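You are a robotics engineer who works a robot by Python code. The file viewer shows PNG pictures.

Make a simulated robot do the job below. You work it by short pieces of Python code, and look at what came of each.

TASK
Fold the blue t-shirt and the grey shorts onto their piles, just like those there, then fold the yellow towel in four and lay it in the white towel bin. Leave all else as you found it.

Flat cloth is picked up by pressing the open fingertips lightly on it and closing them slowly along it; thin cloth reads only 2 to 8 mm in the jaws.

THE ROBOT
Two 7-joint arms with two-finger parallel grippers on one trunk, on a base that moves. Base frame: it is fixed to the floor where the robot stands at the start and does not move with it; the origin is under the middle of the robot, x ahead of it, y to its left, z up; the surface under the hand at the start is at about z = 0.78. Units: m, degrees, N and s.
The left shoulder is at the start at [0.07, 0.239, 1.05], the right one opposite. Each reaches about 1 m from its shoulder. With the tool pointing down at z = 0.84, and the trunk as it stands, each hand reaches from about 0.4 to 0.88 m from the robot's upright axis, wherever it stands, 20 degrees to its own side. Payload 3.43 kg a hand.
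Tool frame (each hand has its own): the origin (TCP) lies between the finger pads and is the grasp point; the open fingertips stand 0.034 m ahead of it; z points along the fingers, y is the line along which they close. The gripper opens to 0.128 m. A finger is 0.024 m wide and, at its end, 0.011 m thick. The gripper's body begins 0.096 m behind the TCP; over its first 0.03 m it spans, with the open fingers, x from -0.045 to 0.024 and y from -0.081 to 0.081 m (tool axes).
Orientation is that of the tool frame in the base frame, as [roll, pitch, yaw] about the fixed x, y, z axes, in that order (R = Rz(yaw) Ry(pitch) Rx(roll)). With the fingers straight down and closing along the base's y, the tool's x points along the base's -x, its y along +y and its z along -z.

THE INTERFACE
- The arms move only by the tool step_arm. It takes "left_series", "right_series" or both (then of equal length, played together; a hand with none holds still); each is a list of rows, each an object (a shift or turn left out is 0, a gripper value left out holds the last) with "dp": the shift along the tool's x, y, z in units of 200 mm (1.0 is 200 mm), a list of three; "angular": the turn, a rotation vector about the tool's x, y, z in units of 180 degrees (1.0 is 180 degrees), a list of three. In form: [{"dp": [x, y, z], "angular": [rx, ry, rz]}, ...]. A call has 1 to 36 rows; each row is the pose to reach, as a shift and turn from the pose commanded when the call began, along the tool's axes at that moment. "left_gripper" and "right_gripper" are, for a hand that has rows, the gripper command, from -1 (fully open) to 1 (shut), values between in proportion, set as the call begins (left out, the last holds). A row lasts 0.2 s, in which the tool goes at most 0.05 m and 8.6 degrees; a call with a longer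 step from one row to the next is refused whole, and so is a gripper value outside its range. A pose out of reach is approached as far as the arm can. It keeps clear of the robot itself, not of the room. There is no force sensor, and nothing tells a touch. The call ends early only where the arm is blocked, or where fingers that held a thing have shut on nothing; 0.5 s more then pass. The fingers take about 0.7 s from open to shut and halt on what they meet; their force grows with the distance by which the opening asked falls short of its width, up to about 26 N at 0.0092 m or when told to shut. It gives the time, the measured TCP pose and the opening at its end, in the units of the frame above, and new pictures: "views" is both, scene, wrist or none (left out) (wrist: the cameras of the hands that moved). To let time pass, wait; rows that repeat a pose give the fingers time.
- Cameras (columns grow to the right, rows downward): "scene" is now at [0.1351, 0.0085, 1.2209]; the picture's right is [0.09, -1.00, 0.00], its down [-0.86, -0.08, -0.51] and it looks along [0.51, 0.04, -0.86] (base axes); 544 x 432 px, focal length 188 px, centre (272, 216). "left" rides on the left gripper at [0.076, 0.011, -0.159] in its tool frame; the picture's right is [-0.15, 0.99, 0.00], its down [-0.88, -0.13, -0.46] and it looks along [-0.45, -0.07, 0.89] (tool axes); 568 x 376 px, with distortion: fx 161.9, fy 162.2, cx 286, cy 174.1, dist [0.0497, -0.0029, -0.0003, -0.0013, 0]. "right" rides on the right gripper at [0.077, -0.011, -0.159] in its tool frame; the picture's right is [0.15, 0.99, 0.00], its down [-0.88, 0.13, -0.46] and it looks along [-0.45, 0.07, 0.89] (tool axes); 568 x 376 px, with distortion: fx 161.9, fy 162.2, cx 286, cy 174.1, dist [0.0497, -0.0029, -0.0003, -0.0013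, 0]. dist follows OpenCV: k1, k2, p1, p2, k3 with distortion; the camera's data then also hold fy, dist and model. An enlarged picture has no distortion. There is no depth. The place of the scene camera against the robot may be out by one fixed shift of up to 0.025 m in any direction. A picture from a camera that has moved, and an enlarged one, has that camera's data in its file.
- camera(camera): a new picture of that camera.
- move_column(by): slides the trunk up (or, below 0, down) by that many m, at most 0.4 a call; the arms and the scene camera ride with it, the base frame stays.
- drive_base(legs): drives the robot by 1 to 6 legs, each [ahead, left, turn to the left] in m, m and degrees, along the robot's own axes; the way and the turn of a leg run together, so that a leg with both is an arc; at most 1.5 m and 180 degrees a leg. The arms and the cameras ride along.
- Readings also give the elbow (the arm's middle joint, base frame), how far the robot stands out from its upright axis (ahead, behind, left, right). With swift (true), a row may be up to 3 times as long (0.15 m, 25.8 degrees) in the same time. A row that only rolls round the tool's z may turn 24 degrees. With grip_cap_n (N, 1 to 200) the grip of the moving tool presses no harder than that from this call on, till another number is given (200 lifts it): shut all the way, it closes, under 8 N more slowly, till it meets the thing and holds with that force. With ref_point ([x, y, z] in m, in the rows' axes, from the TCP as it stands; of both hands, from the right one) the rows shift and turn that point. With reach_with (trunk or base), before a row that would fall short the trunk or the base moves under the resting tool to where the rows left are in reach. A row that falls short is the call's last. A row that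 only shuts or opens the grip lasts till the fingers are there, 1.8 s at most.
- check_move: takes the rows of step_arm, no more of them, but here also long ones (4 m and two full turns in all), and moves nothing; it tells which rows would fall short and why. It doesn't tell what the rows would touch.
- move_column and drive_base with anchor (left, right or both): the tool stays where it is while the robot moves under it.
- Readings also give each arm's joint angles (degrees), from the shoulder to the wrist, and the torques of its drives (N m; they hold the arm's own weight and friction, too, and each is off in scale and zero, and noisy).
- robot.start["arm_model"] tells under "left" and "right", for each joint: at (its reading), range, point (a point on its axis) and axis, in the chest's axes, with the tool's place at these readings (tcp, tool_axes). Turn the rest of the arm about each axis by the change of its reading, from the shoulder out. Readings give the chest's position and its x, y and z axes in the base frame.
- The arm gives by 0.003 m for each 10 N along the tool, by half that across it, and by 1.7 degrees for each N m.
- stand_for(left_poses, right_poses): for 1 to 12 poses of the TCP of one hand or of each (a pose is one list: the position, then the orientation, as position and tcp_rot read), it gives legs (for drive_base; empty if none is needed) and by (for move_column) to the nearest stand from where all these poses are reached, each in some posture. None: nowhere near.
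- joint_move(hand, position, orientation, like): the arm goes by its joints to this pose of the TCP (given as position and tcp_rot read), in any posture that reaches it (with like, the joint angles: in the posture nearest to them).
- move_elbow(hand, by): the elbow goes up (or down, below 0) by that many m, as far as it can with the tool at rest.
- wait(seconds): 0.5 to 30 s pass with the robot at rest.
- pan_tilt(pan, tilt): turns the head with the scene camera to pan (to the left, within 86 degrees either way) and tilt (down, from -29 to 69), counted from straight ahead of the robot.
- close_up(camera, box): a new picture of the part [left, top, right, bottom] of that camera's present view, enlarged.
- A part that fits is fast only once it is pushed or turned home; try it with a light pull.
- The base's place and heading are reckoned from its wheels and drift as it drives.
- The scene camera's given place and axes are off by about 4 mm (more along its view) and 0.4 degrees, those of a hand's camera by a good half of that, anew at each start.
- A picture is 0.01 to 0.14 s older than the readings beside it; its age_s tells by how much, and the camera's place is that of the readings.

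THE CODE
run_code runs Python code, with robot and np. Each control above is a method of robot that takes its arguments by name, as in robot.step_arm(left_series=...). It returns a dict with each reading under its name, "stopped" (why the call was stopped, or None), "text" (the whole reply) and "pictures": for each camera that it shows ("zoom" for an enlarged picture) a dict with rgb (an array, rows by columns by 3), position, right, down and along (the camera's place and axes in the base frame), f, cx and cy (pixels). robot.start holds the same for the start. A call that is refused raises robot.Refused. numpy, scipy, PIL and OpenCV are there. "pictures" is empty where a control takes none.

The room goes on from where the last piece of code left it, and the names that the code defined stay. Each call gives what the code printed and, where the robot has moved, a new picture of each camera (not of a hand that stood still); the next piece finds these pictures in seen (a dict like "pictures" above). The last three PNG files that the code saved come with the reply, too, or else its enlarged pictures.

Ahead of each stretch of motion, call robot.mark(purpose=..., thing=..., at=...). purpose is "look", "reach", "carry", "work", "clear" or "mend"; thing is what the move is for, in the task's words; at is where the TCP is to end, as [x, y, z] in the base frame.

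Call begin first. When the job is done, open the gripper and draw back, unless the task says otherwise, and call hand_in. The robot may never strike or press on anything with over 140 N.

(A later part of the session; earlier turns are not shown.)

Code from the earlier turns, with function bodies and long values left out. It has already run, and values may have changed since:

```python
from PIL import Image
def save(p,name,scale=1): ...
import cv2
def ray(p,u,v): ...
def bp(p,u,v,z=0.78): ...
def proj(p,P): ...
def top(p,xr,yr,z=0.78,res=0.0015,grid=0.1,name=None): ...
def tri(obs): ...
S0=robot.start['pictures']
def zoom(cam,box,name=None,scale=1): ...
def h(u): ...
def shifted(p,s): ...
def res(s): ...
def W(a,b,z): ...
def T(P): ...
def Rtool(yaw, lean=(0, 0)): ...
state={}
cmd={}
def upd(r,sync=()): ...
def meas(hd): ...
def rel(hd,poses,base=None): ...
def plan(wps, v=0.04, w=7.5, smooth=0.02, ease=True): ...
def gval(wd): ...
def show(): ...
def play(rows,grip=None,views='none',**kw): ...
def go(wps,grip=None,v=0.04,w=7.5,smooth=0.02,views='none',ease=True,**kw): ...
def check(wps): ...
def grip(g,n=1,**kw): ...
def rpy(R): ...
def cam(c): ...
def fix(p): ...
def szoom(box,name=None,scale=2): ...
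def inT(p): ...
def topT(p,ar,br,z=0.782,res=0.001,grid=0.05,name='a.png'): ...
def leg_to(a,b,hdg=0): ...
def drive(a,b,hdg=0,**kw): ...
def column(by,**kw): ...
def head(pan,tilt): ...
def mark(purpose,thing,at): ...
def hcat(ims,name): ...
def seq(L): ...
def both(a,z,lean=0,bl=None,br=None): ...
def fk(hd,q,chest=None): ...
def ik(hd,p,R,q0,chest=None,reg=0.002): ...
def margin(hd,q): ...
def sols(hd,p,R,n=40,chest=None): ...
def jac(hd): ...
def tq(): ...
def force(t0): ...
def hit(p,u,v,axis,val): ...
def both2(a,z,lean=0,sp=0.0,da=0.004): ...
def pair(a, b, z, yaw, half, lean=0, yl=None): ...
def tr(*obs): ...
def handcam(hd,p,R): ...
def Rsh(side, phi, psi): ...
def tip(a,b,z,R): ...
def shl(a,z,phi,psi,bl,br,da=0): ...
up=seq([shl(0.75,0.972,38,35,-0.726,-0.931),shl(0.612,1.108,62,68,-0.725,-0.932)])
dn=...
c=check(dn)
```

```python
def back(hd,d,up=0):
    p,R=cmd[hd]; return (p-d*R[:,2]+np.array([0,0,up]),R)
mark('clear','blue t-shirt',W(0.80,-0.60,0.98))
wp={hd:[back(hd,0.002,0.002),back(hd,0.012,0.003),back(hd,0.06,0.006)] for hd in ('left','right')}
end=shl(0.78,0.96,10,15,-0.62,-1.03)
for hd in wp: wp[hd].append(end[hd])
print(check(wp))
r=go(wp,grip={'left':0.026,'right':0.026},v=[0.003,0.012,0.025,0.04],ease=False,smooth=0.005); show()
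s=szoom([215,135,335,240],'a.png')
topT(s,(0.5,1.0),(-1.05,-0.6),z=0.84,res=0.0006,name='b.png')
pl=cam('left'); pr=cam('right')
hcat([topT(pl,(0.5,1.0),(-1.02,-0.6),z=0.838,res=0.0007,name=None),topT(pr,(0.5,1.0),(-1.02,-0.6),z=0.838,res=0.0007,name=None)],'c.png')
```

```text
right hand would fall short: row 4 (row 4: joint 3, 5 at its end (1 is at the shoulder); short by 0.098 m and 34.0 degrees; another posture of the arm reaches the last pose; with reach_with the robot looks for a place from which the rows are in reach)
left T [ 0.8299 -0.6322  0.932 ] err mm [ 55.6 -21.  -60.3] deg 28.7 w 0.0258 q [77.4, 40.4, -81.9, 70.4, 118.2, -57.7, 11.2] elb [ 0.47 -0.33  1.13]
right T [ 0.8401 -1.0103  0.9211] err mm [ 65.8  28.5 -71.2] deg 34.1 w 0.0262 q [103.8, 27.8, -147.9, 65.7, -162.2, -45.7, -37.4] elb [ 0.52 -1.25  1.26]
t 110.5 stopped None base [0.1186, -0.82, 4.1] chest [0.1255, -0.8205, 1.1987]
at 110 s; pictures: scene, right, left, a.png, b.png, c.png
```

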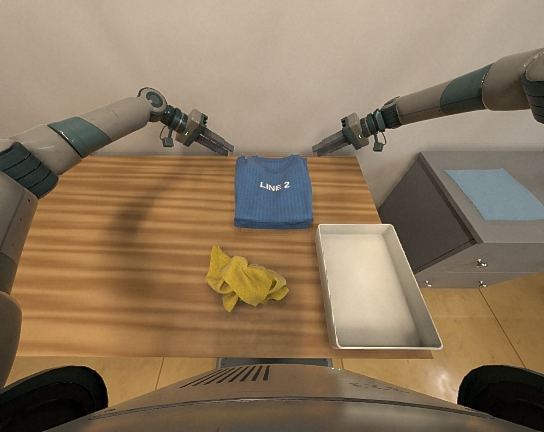

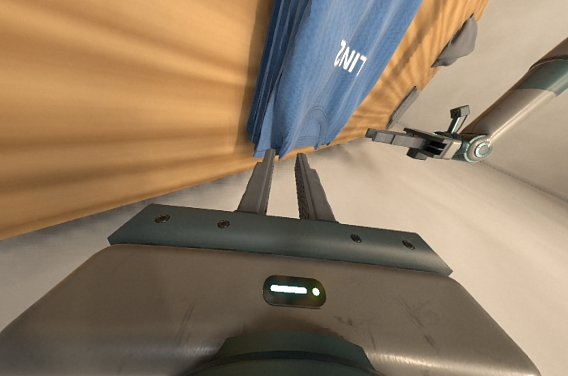

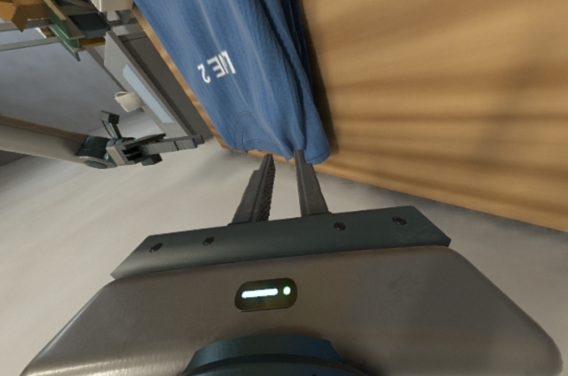

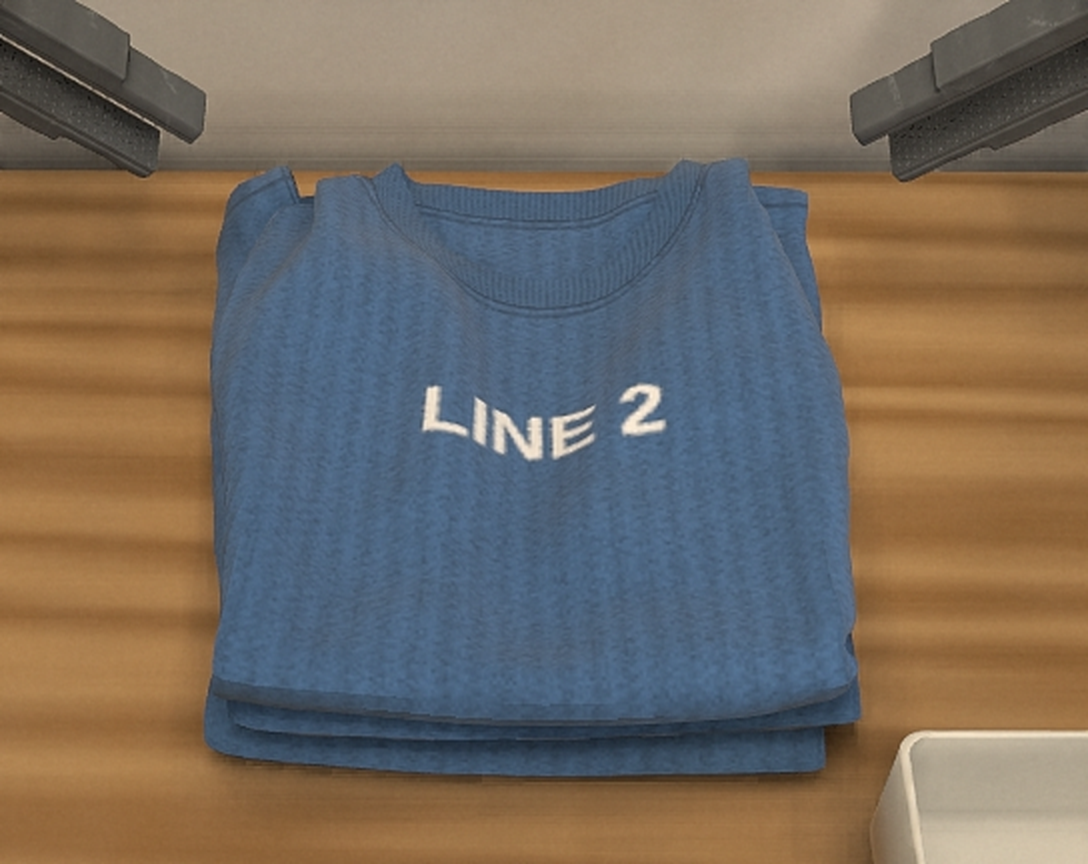

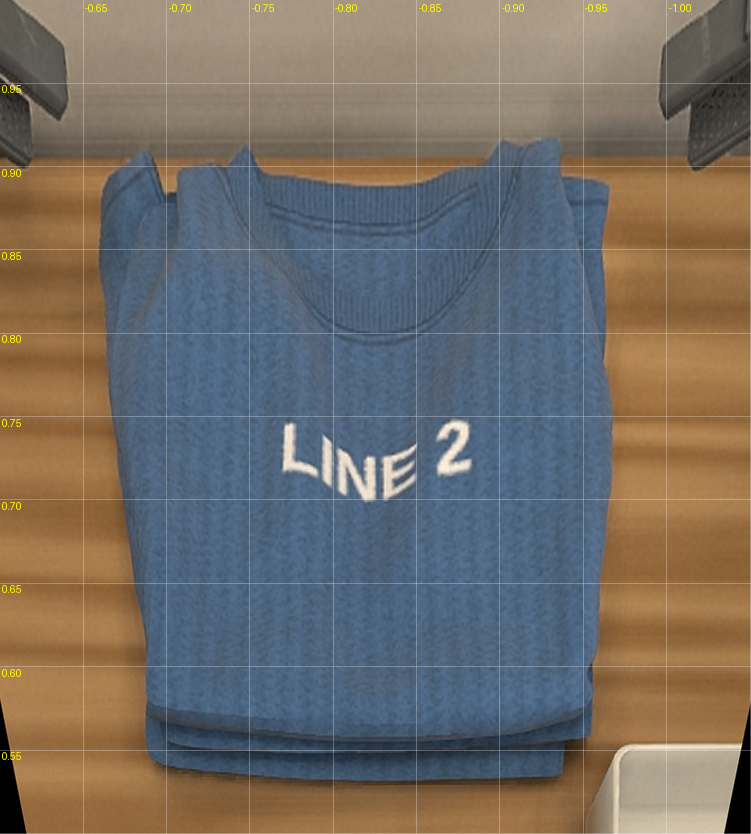

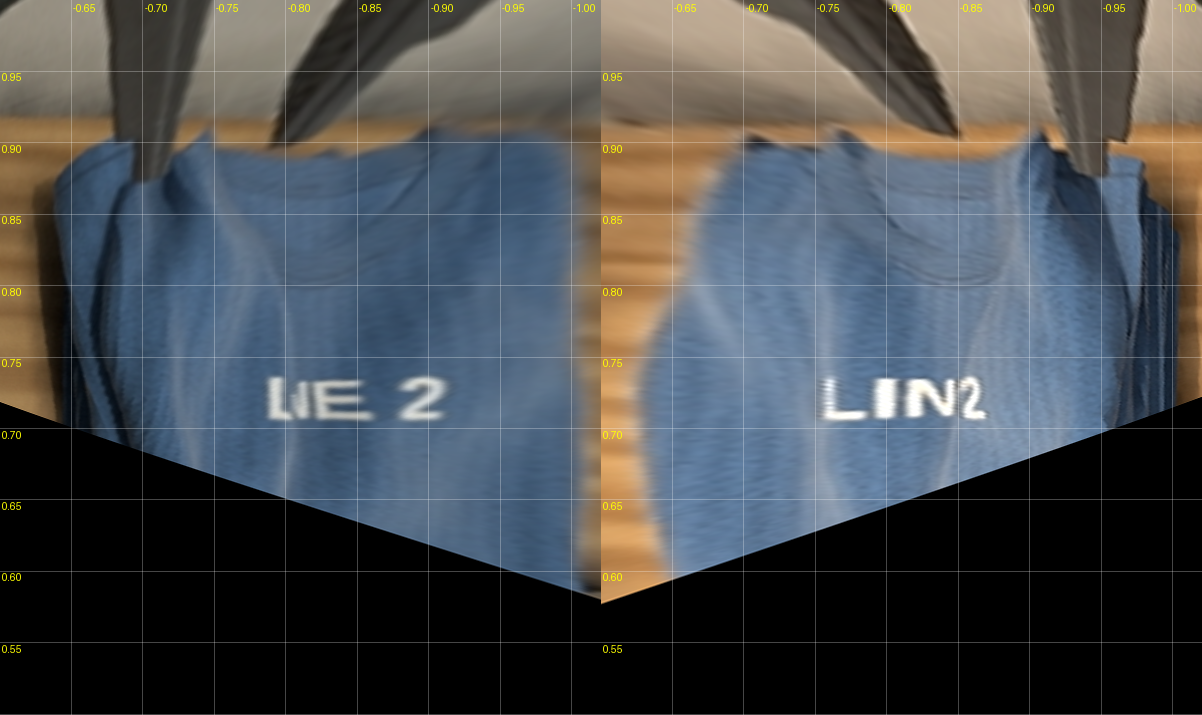

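```python
upd(r,('left','right')); print(r['text'])
a=zoom('left',[235,0,425,175],'b.png',2); b=zoom('right',[150,0,345,175],'c.png',2)
```

```text
clock: 110.5
left_position: [0.8685, -0.5781, 0.932]
left_tcp_rot: [-136.7, 14.2, -176.7]
left_width: 0.0258
left_joint angles: [77.4, 40.4, -81.9, 70.4, 118.2, -57.7, 11.2]
left_joint torques: [28.22, 1.67, 7.72, 2.38, 0.81, 0.4, -0.31]
left_elbow: [0.495, -0.302, 1.128]
right_position: [0.9027, -0.9548, 0.9211]
right_tcp_rot: [131.3, 15.0, -176.1]
right_width: 0.0262
right_joint angles: [103.8, 27.8, -147.9, 65.7, -162.2, -45.7, -37.4]
right_joint torques: [28.3, -2.23, 7.64, -5.83, 1.19, -0.02, -0.36]
right_elbow: [0.599, -1.213, 1.264]
right hand out of reach, approached as far as the arm can: row 6 (row 6: joint 3, 5 at its end (1 is at the shoulder); short by 0.015 m and 5.0 degrees)
left joints allow a turn about the tool's z of: [180.0, -180.0]
right joints allow a turn about the tool's z of: [200.0, -130.0]
trunk travel left (down, up): [-0.679, 0.261]
robot x, y, heading: [0.1186, -0.82, 4.1]
stands out: [0.8, 0.3, 0.57, 0.5]
chest position: [0.1255, -0.8205, 1.1987]
chest axes: [[0.9977, 0.0676, -0.0053], [-0.0676, 0.9977, -0.0003], [0.0052, 0.0006, 1.0]]
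head pan, tilt: [0.1, 55.1]
at 110 s; pictures: b.png, c.png
```

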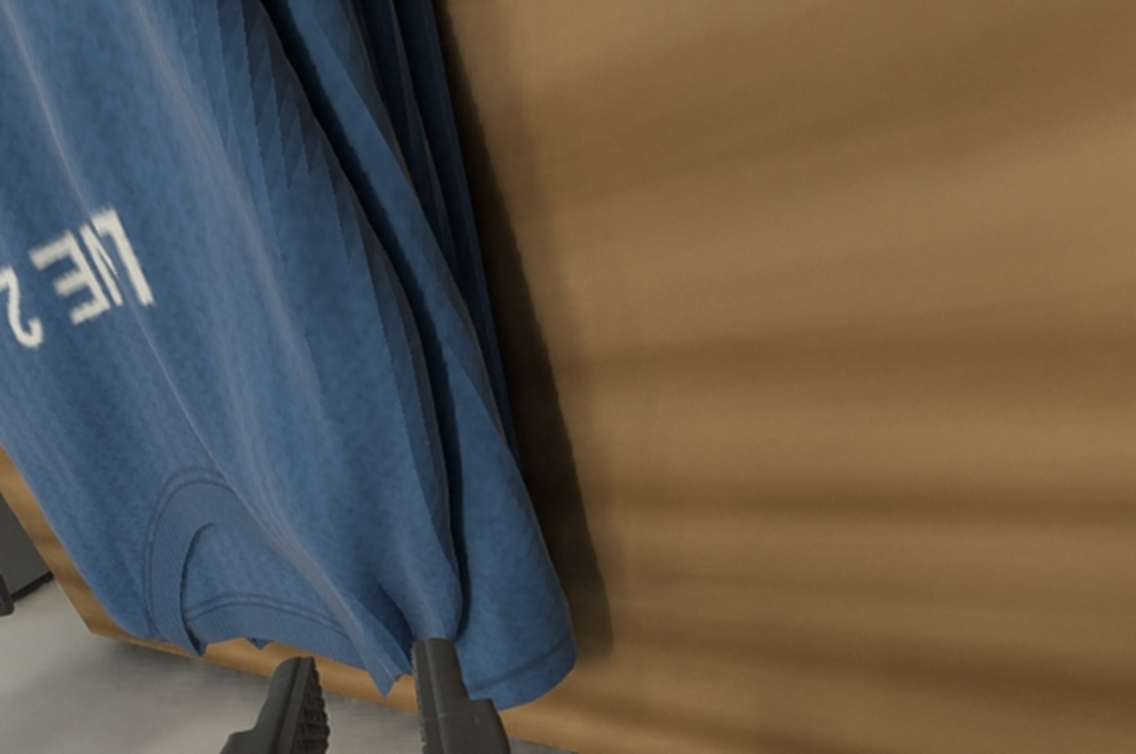

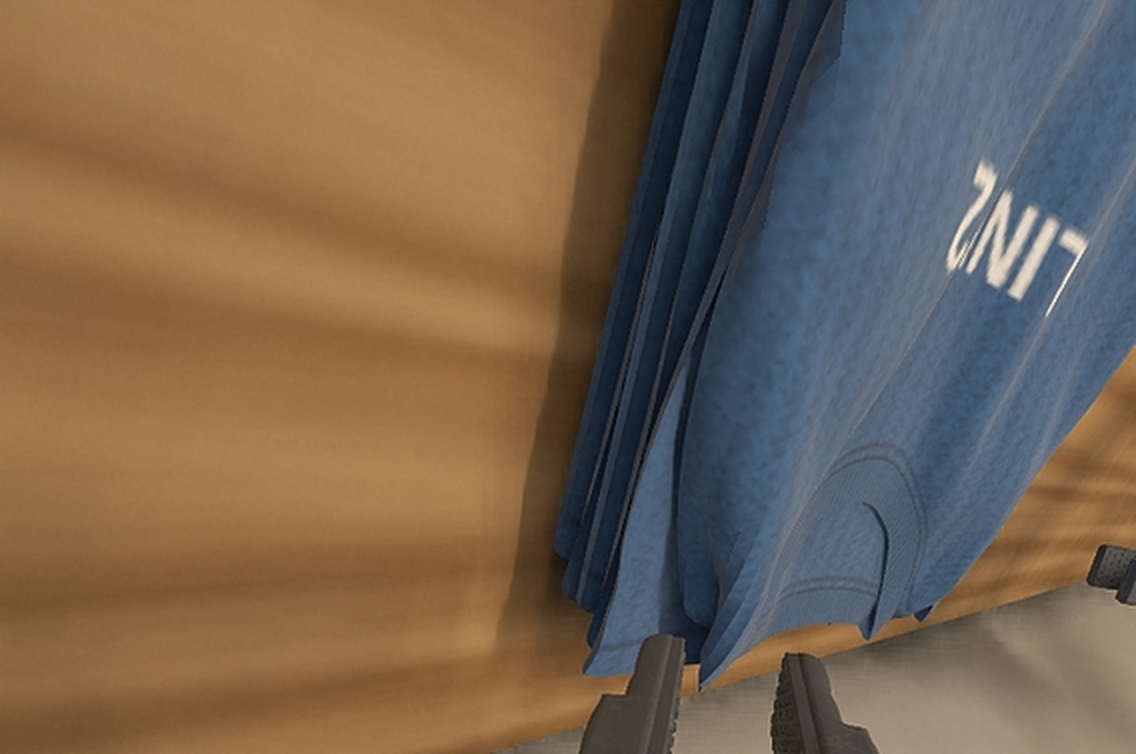

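```python
print('Ltop',tr((s,430,386),(a,148,304),(b,1049,314)))
print('Lbot',tr((s,422,429),(a,112,210),(b,1087,238)))
print('2bot',tr((s,665,430),(b,982,162)))
print('Nbot',tr((s,538,460),(b,1005,192)))
print('collar low',tr((s,540,317),(a,190,468),(b,878,444)))
print('hemR',tr((s,808,192),(b,583,673)),'shR',tr((s,746,158),(b,700,688)))
# ridge heights: silhouettes seen from the opposite side
for uv in [(40,500),(90,595),(0,440)]: print('R hump',hit(a,h(uv[0]),h(uv[1]),1,-0.92).round(3))
for uv in [(1130,352),(1040,470),(960,580)]: print('L hump',hit(b,h(uv[0]),h(uv[1]),1,-0.725).round(3))
```

```text
Ltop (array([ 0.737, -0.774,  0.848]), 2.0)
Lbot (array([ 0.709, -0.772,  0.847]), 3.8)
2bot (array([ 0.71 , -0.882,  0.848]), 1.7)
Nbot (array([ 0.709, -0.824,  0.828]), 1.5)
collar low (array([ 0.804, -0.828,  0.829]), 3.8)
hemR (array([ 0.899, -0.969,  0.83 ]), 2.7) shR (array([ 0.895, -0.932,  0.856]), 1.3)
R hump [ 0.799 -0.92   0.867]
R hump [ 0.853 -0.92   0.871]
R hump [ 0.767 -0.92   0.868]
L hump [ 0.736 -0.725  0.87 ]
L hump [ 0.797 -0.725  0.862]
L hump [ 0.866 -0.725  0.855]
at 110 s; pictures: none, as the robot has not moved
```

```python
_go=go
def go(wps,grip=None,v=0.04,w=7.5,smooth=0.02,views='none',ease=True,chk=True,**kw):
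    rows=plan(wps,v,w,smooth,ease)
    if chk:
        n=len(next(iter(rows.values()))); idx=sorted(set(np.linspace(0,n-1,min(n,36)).round().astype(int)))
        c=check({hd:[rows[hd][i] for i in idx] for hd in rows})
        if not c.startswith('every'): raise RuntimeError(c)
    r=play(rows,grip,views,**kw)
    if 'out of reach' in r['text'] or 'blocked' in r['text']:
        print(r['text']); upd(r,tuple(rows))
    return r
pl0=S0['left']
for uv in [(470,127),(490,60),(510,0),(430,134)]: print(uv,hit(pl0,*uv,2,0.0).round(2))
q0=np.array(state['right_joint angles'])
tgt=(W(0.62,-1.05,1.03),Rtool(180))
q1,e=ik('right',*tgt,[90,40,-95,110,-95,85,-110]); print(q1.round(),e)
for t in np.linspace(0,1,7):
    P,R,pts=fk('right',q0+(q1-q0)*t); print(T(P+0.034*R[:,2]).round(3),T(R[:,2]).round(2))
```

```text
(470, 127) [1.01 1.64 0.  ]
(490, 60) [0.62 1.63 0.  ]
(510, 0) [0.37 1.63 0.  ]
(430, 134) [1.   1.39 0.  ]
[  98.   45.  -90.  113.  -83.   93. -112.] 0.00014414807038729398
[ 0.844 -0.987  0.903] [ 0.17  0.75 -0.64]
[ 0.908 -0.957  0.942] [ 0.48  0.72 -0.5 ]
[ 0.937 -0.965  0.964] [ 0.67  0.55 -0.49]
[ 0.916 -0.983  0.963] [ 0.69  0.38 -0.62]
[ 0.847 -0.997  0.955] [ 0.55  0.24 -0.8 ]
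[ 0.74  -1.014  0.963] [ 0.29  0.14 -0.95]
[ 0.62  -1.05   0.996] [ 0.  0. -1.]
at 110 s; pictures: none, as the robot has not moved
```

```python
mark('clear','blue t-shirt',W(0.62,-1.05,1.03))
r=upd(robot.joint_move(hand='right',position=list(map(float,tgt[0])),orientation=rpy(tgt[1]),like=[float(x) for x in q1]),('right',)); print(r['stopped'])
r=go({'left':[(W(0.66,-0.57,1.06),Rtool(180,(12,0)))]},grip={'left':0.06},v=0.045,w=8); 
mark('reach','grey shorts',W(0.59,0.42,1.06))
r=drive(0.0,0.16); show()
s=szoom([90,130,290,300],'a.png')
```

```text
None
left T [0.5966 0.4107 1.0607] err mm [0. 0. 0.] deg 0.0 w 0.0598 q [108.4, 49.1, -99.5, 113.6, 91.7, -83.8, 63.8] elb [0.36 0.7  1.29]
right T [ 0.5556 -0.0692  1.0297] err mm [0. 0. 0.] deg 0.0 w 0.0262 q [97.2, 45.6, -88.5, 113.1, -82.9, 94.2, -112.0] elb [ 0.4  -0.37  1.24]
t 122.1 stopped None base [-0.0056, 0.1542, 3.8] chest [-0.002, 0.1538, 1.1986]
at 122 s; pictures: scene, right, left, a.png
```

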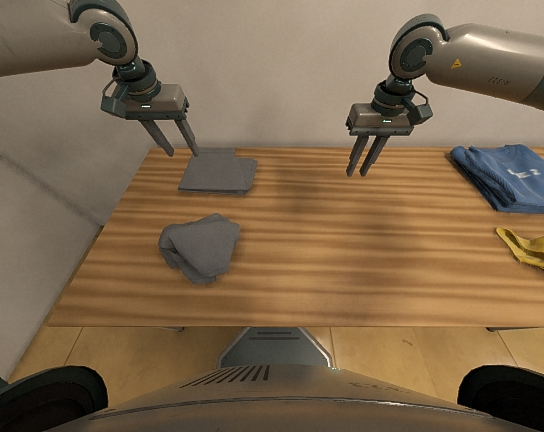

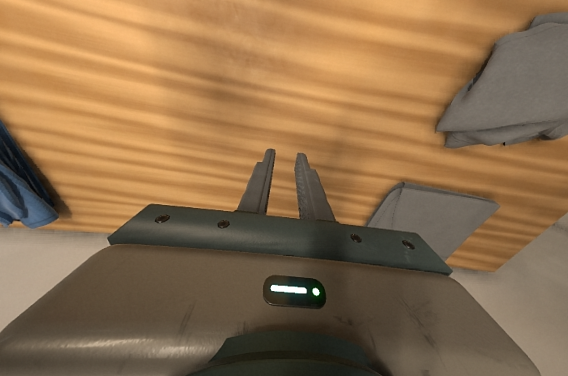

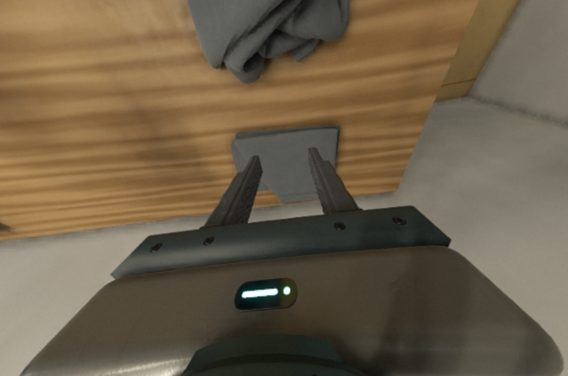

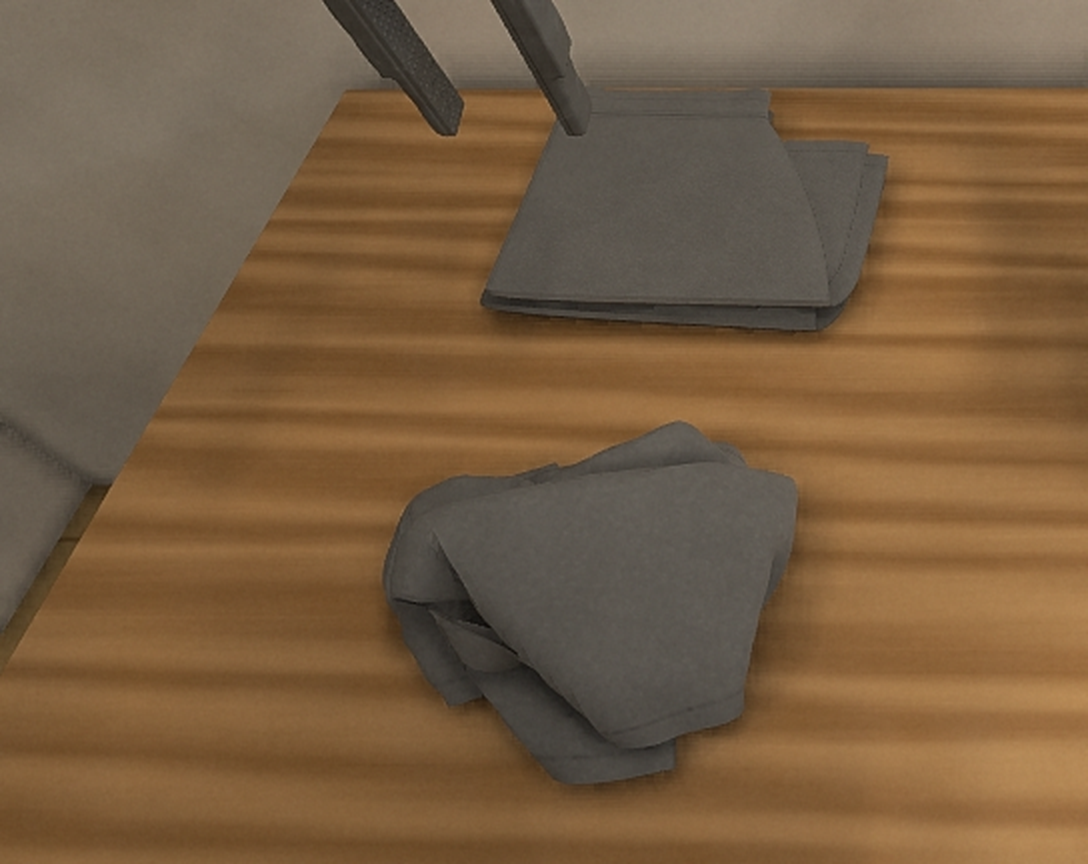

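```python
def enh(p,name,lo=30,hi=140,scale=2):
    im=cv2.bilateralFilter(p['rgb'],5,12,3).astype(float)
    im=np.clip((im-lo)/(hi-lo),0,1)*255
    im=Image.fromarray(im.astype(np.uint8)); im=im.resize((im.width*scale,im.height*scale),Image.LANCZOS)
    if name: im.save(name)
    return im
hs=szoom([152,205,248,290]); enh(hs,'a.png',35,125)
hl=zoom('left',[180,0,360,100]); enh(hl,'b.png',25,110)
hr=zoom('right',[425,0,568,160]); enh(hr,'c.png',40,160)
```

```text
at 122 s; pictures: a.png, b.png, c.png
```

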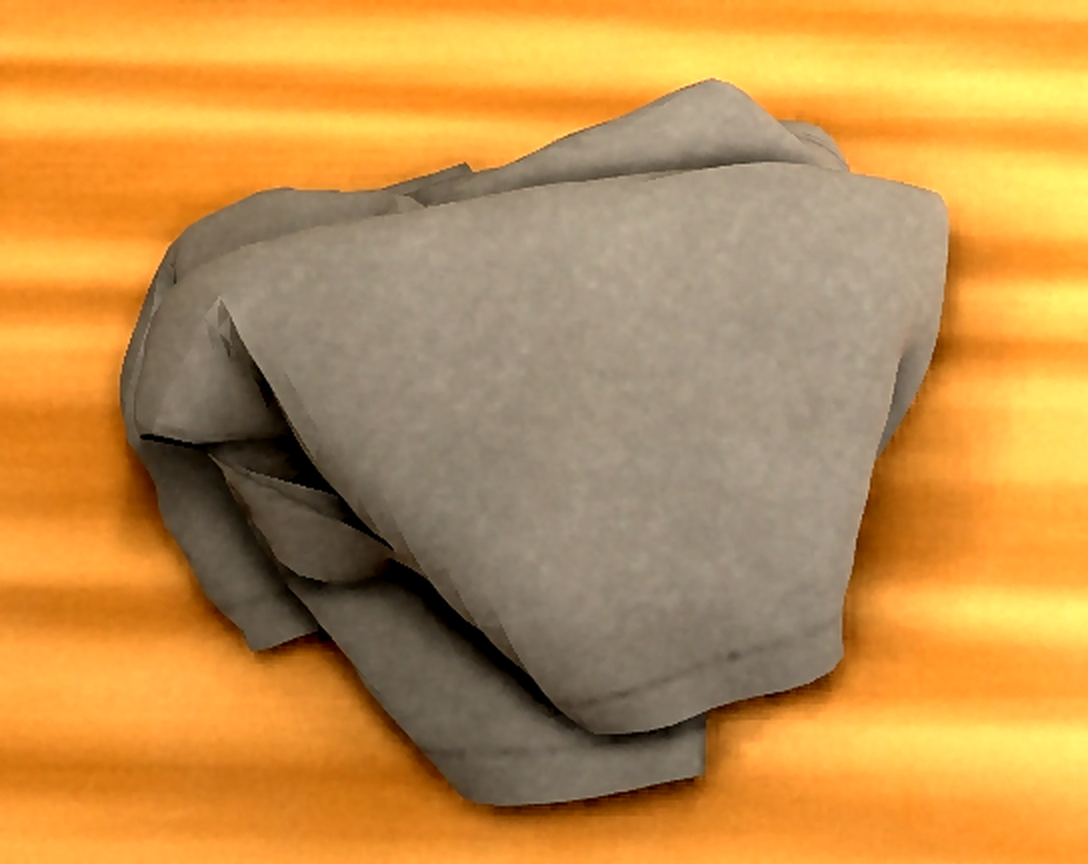

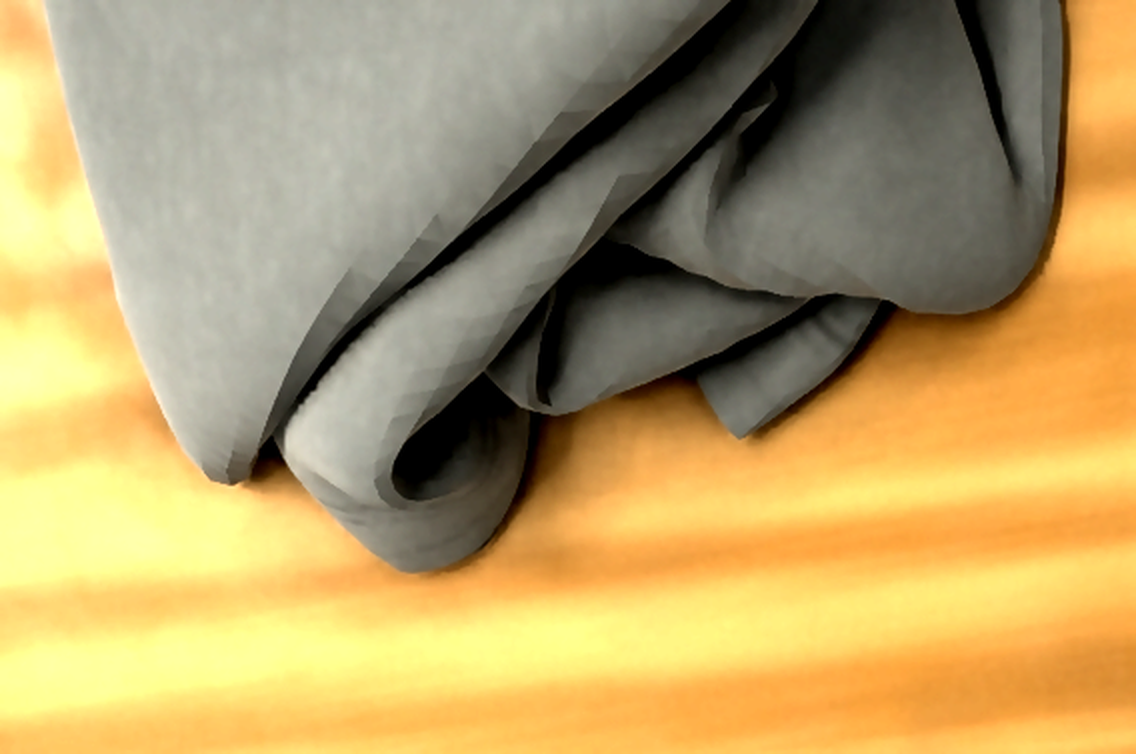

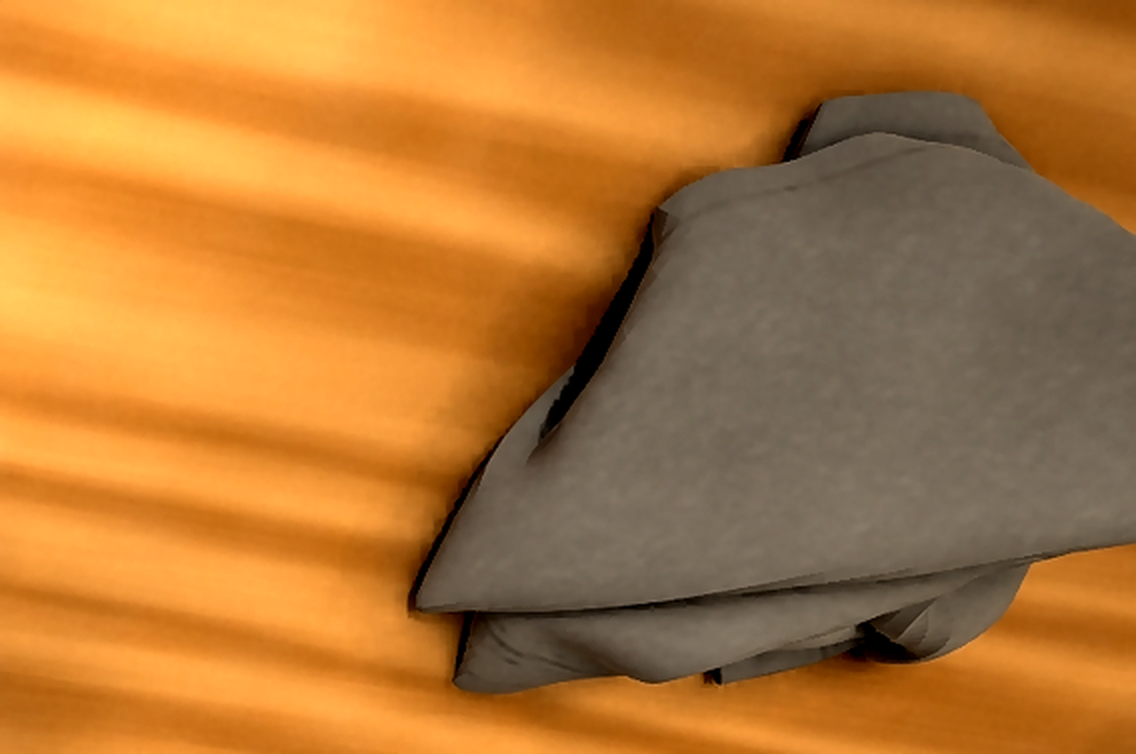

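```python
ps=szoom([172,140,264,205]); enh(ps,'a.png',45,125)
pl_=zoom('left',[222,115,352,215]); enh(pl_,'b.png',45,120)
pr_=zoom('right',[360,170,510,280]); enh(pr_,'c.png',60,170)
```

```text
at 122 s; pictures: a.png, b.png, c.png
```

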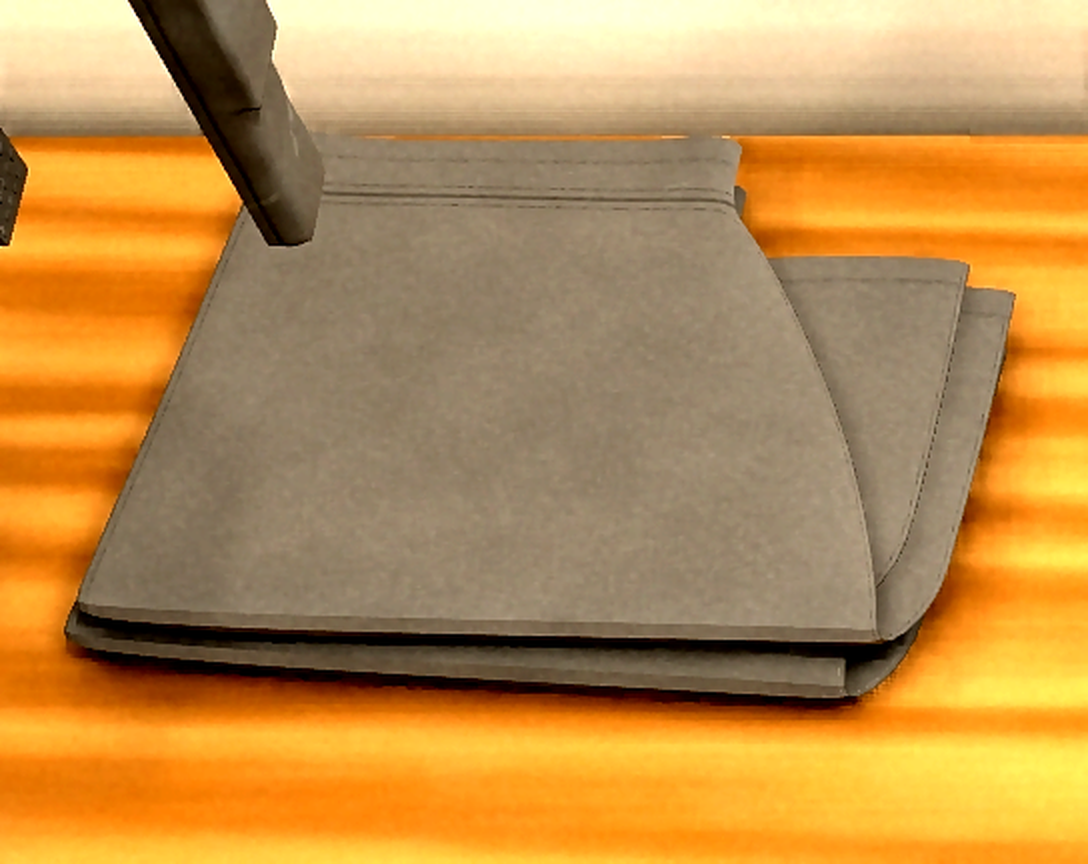

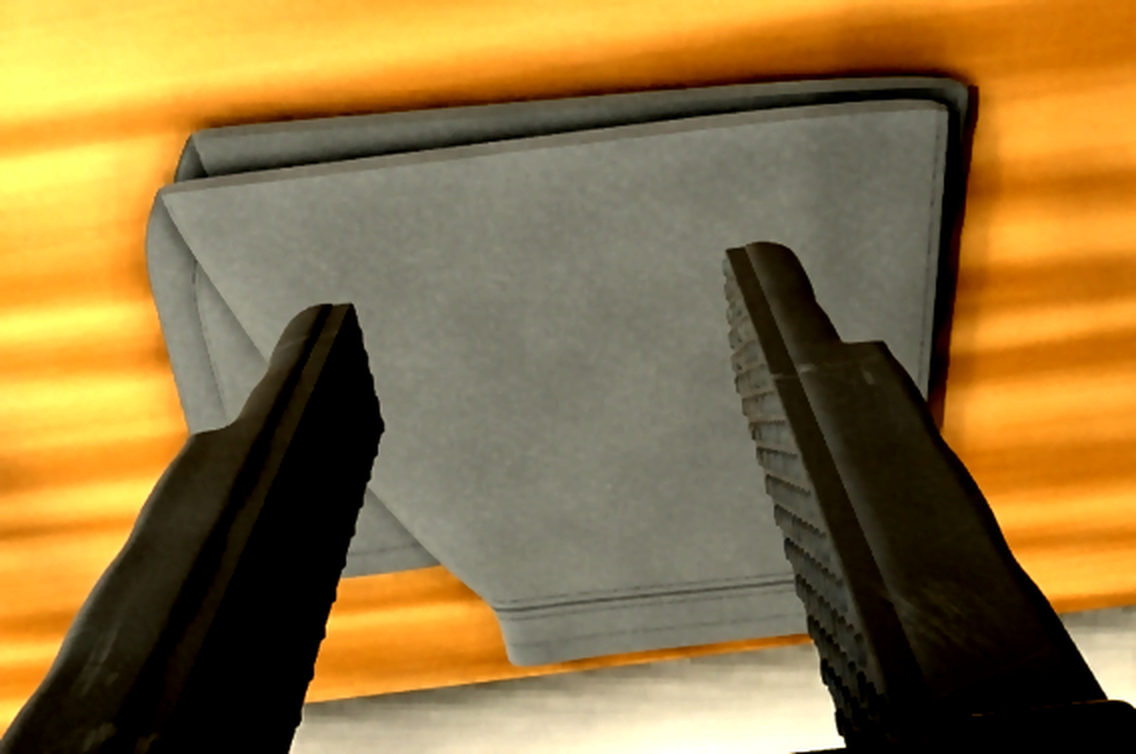

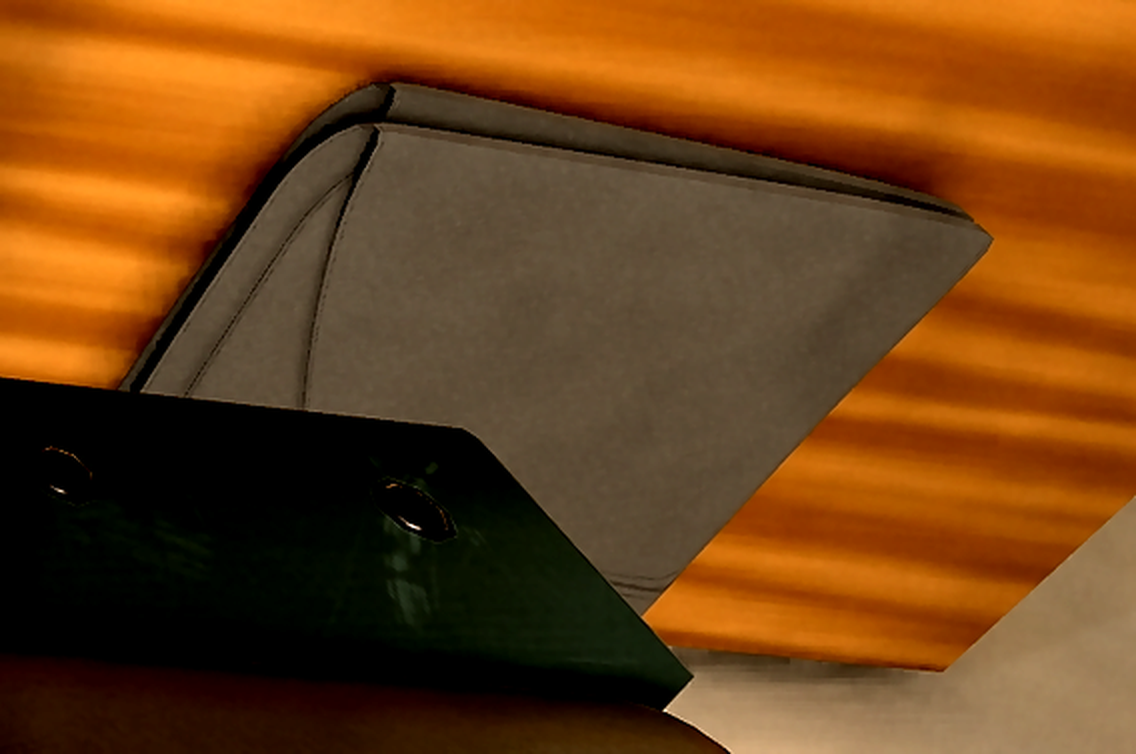

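```python
print('pile nearL',tr((ps,78,605),(pl_,945,103),(pr_,992,238)))
print('pile nearR',tr((ps,878,636),(pl_,162,192),(pr_,376,126)))
print('low nearL',tr((ps,66,634),(pl_,965,85),(pr_,973,220)))
print('low nearR',tr((ps,845,695),(pl_,193,132),(pr_,393,84)))
print('waist R',tr((ps,740,143),(pl_,515,665)))
print('hem corners',hit(ps,h(967),h(263),2,0.80).round(3),hit(ps,h(1015),h(293),2,0.788).round(3))
print('table corner',tr((s,345,90),(pr_,944,671)))
print('C1',tr((hs,466,163),(hl,745,437),(hr,720,684)))
print('loop',tr((hs,825,133),(hl,415,572),(hr,457,684)))
print('peak',tr((hs,713,79),(hl,392,480),(hr,650,682)))
print('crotch',tr((hs,220,298),(s,433,531)), 'far right tip',tr((hs,947,207),(hl,230,484),(hr,415,608)))
hcat([topT(ps,(0.6,1.0),(0.18,0.62),z=0.805,res=0.0007,name=None),topT(hl,(0.25,0.65),(0.18,0.62),z=0.79,res=0.0007,name=None)],'a.png')
z=zoom('left',[225,30,325,90]); enh(z,'b.png',20,100)
```

```text
pile nearL (array([0.68, 0.54, 0.81]), 5.0)
pile nearR (array([0.67 , 0.268, 0.807]), 2.5)
low nearL (array([0.682, 0.552, 0.794]), 4.7)
low nearR (array([0.658, 0.28 , 0.79 ]), 2.5)
waist R (array([0.935, 0.347, 0.812]), 1.1)
hem corners [0.876 0.252 0.8  ] [0.873 0.234 0.788]
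table corner (array([0.986, 0.788, 0.775]), 1.7)
C1 (array([0.53 , 0.456, 0.791]), 2.1)
loop (array([0.552, 0.335, 0.779]), 2.2)
peak (array([0.523, 0.351, 0.849]), 8.1)
crotch (array([0.153, 0.163, 1.37 ]), 10265.2) far right tip (array([0.517, 0.284, 0.786]), 2.3)
at 122 s; pictures: a.png, b.png
```

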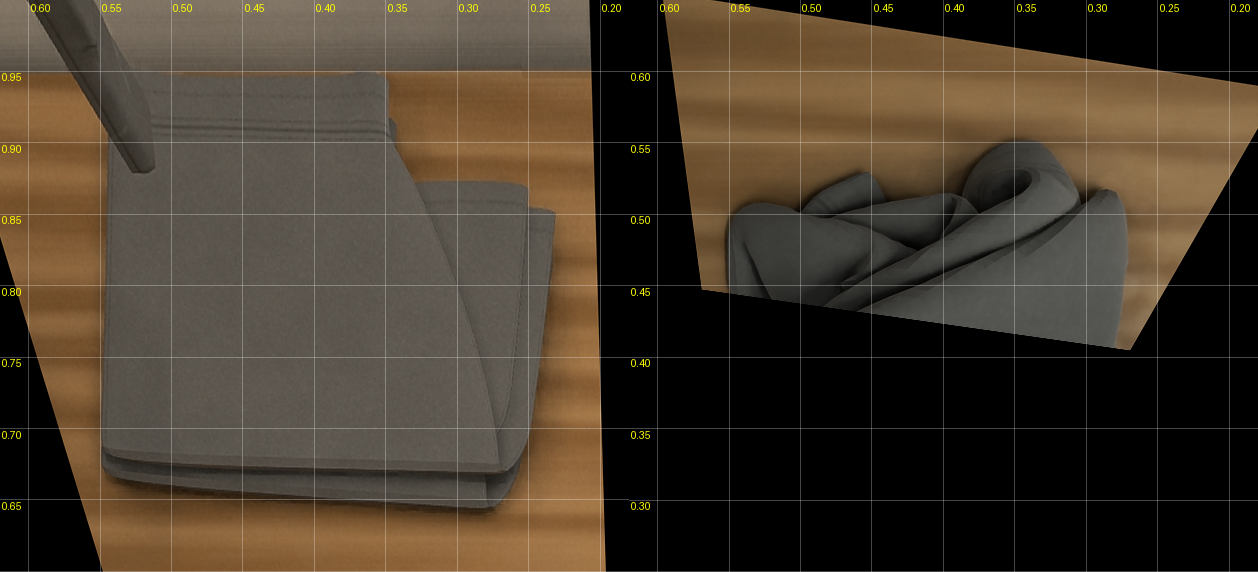

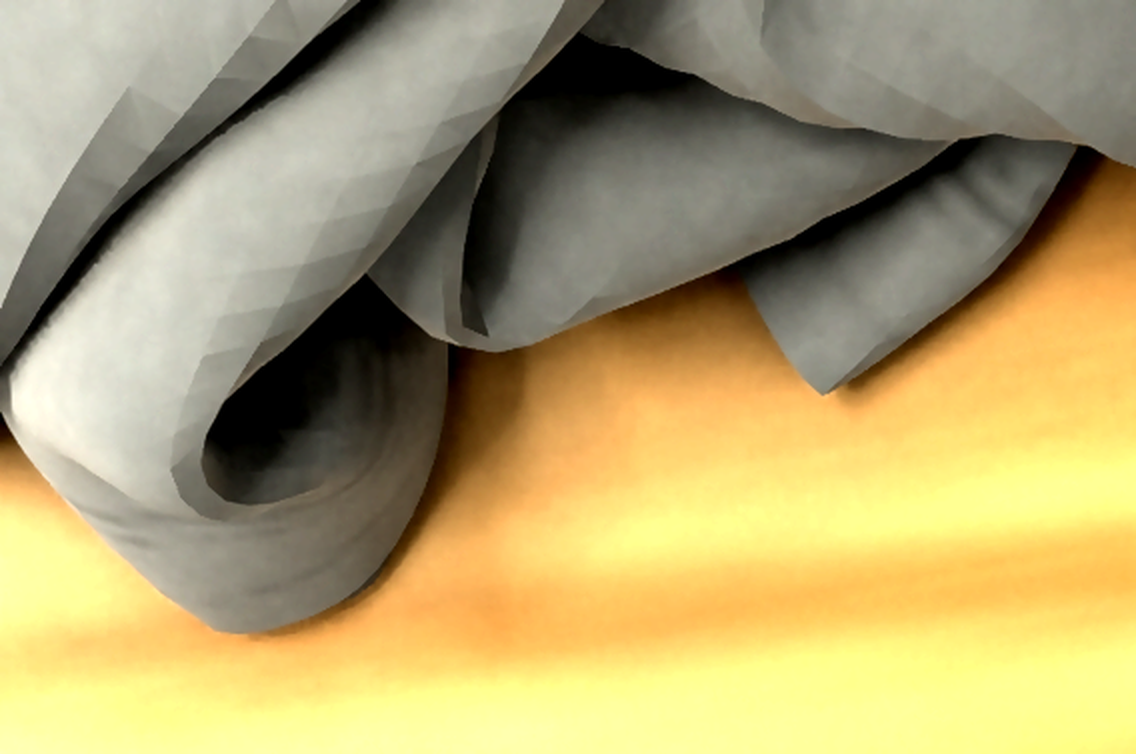

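```python
mark('reach','grey shorts',W(0.52,0.466,0.86))
RL=Rtool(180,(-8,0))
r=go({'left':[tip(0.545,0.46,0.90,RL),tip(0.522,0.466,0.835,RL)]},grip={'left':0.06},v=[0.045,0.025]); show()
z=zoom('left',[186,60,386,210]); enh(z,'a.png',15,100)
pl=cam('left'); topT(z,(0.42,0.62),(0.34,0.58),z=0.787,res=0.0003,grid=0.02,name='b.png')
```

```text
left T [0.5261 0.4668 0.8685] err mm [-0.7  0.8 -0.2] deg 0.2 w 0.0598 q [91.1, 53.3, -107.1, 110.1, 91.6, -79.1, 55.6] elb [0.35 0.72 1.2 ]
right T [ 0.5554 -0.0679  1.0301] err mm [-0.2  1.3  0.4] deg 0.0 w 0.0262 q [97.0, 45.6, -88.6, 113.1, -83.1, 94.0, -112.0] elb [ 0.4  -0.37  1.24]
t 124.1 stopped None base [-0.0056, 0.1544, 3.9] chest [-0.0023, 0.1551, 1.2007]
at 124 s; pictures: scene, left, a.png, b.png
```

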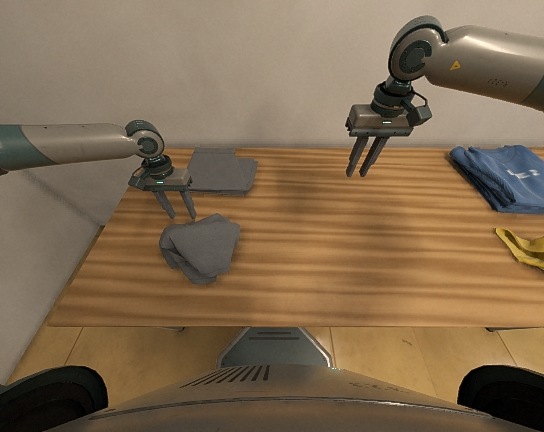

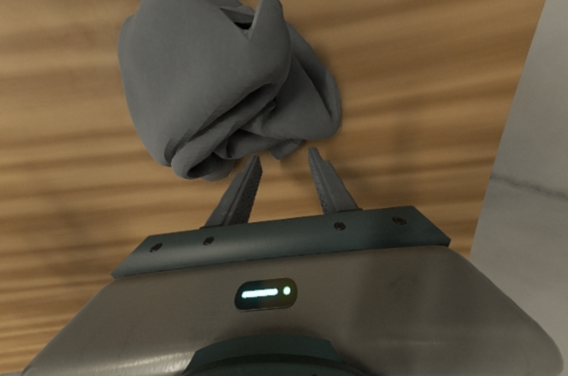

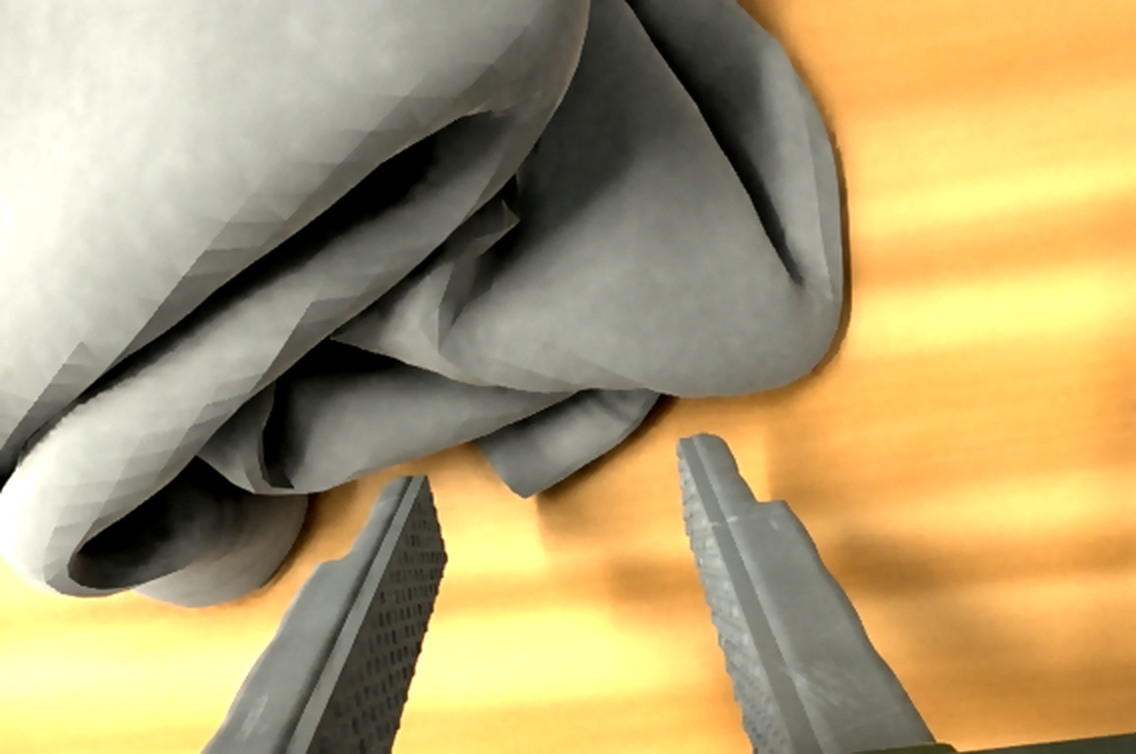

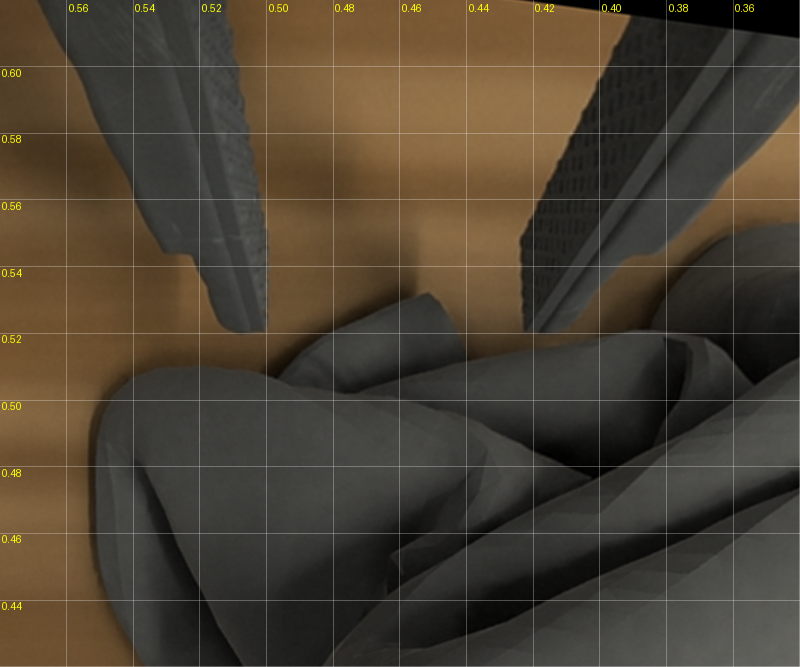

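```python
RL=Rtool(192)
mark('reach','grey shorts',W(0.519,0.465,0.814))
r=go({'left':[(W(0.524,0.465,0.835),RL),(W(0.520,0.465,0.82),RL),(W(0.518,0.465,0.8125),RL)]},v=[0.02,0.012,0.007],ease=False,smooth=0); show()
r=grip({'left':0.0},grip_cap_n=7.5); show()
z=zoom('left',[216,90,356,200]); enh(z,'a.png',15,100)
```

```text
left T [0.5186 0.4663 0.8161] err mm [0.6 1.3 3.6] deg 0.2 w 0.0598 q [87.3, 55.2, -110.6, 115.3, 77.9, -70.1, 74.3] elb [0.34 0.73 1.17]
right T [ 0.5549 -0.0683  1.0305] err mm [-0.7  0.9  0.8] deg 0.1 w 0.0262 q [97.2, 45.6, -88.5, 113.0, -82.9, 94.2, -112.0] elb [ 0.4  -0.37  1.24]
t 125.5 stopped None base [-0.0056, 0.1544, 3.8] chest [-0.0032, 0.1546, 1.1984]
left T [0.5184 0.4664 0.816 ] err mm [0.4 1.4 3.5] deg 0.4 w 0.0124 q [87.1, 54.9, -110.3, 115.0, 78.3, -70.6, 74.0] elb [0.34 0.73 1.17]
right T [ 0.5551 -0.0679  1.0303] err mm [-0.5  1.3  0.6] deg 0.0 w 0.0262 q [97.2, 45.6, -88.5, 112.9, -82.9, 94.2, -112.1] elb [ 0.4  -0.37  1.24]
t 130.4 stopped None base [-0.0056, 0.1544, 3.8] chest [-0.0033, 0.155, 1.1982]
at 131 s; pictures: scene, left, a.png
```

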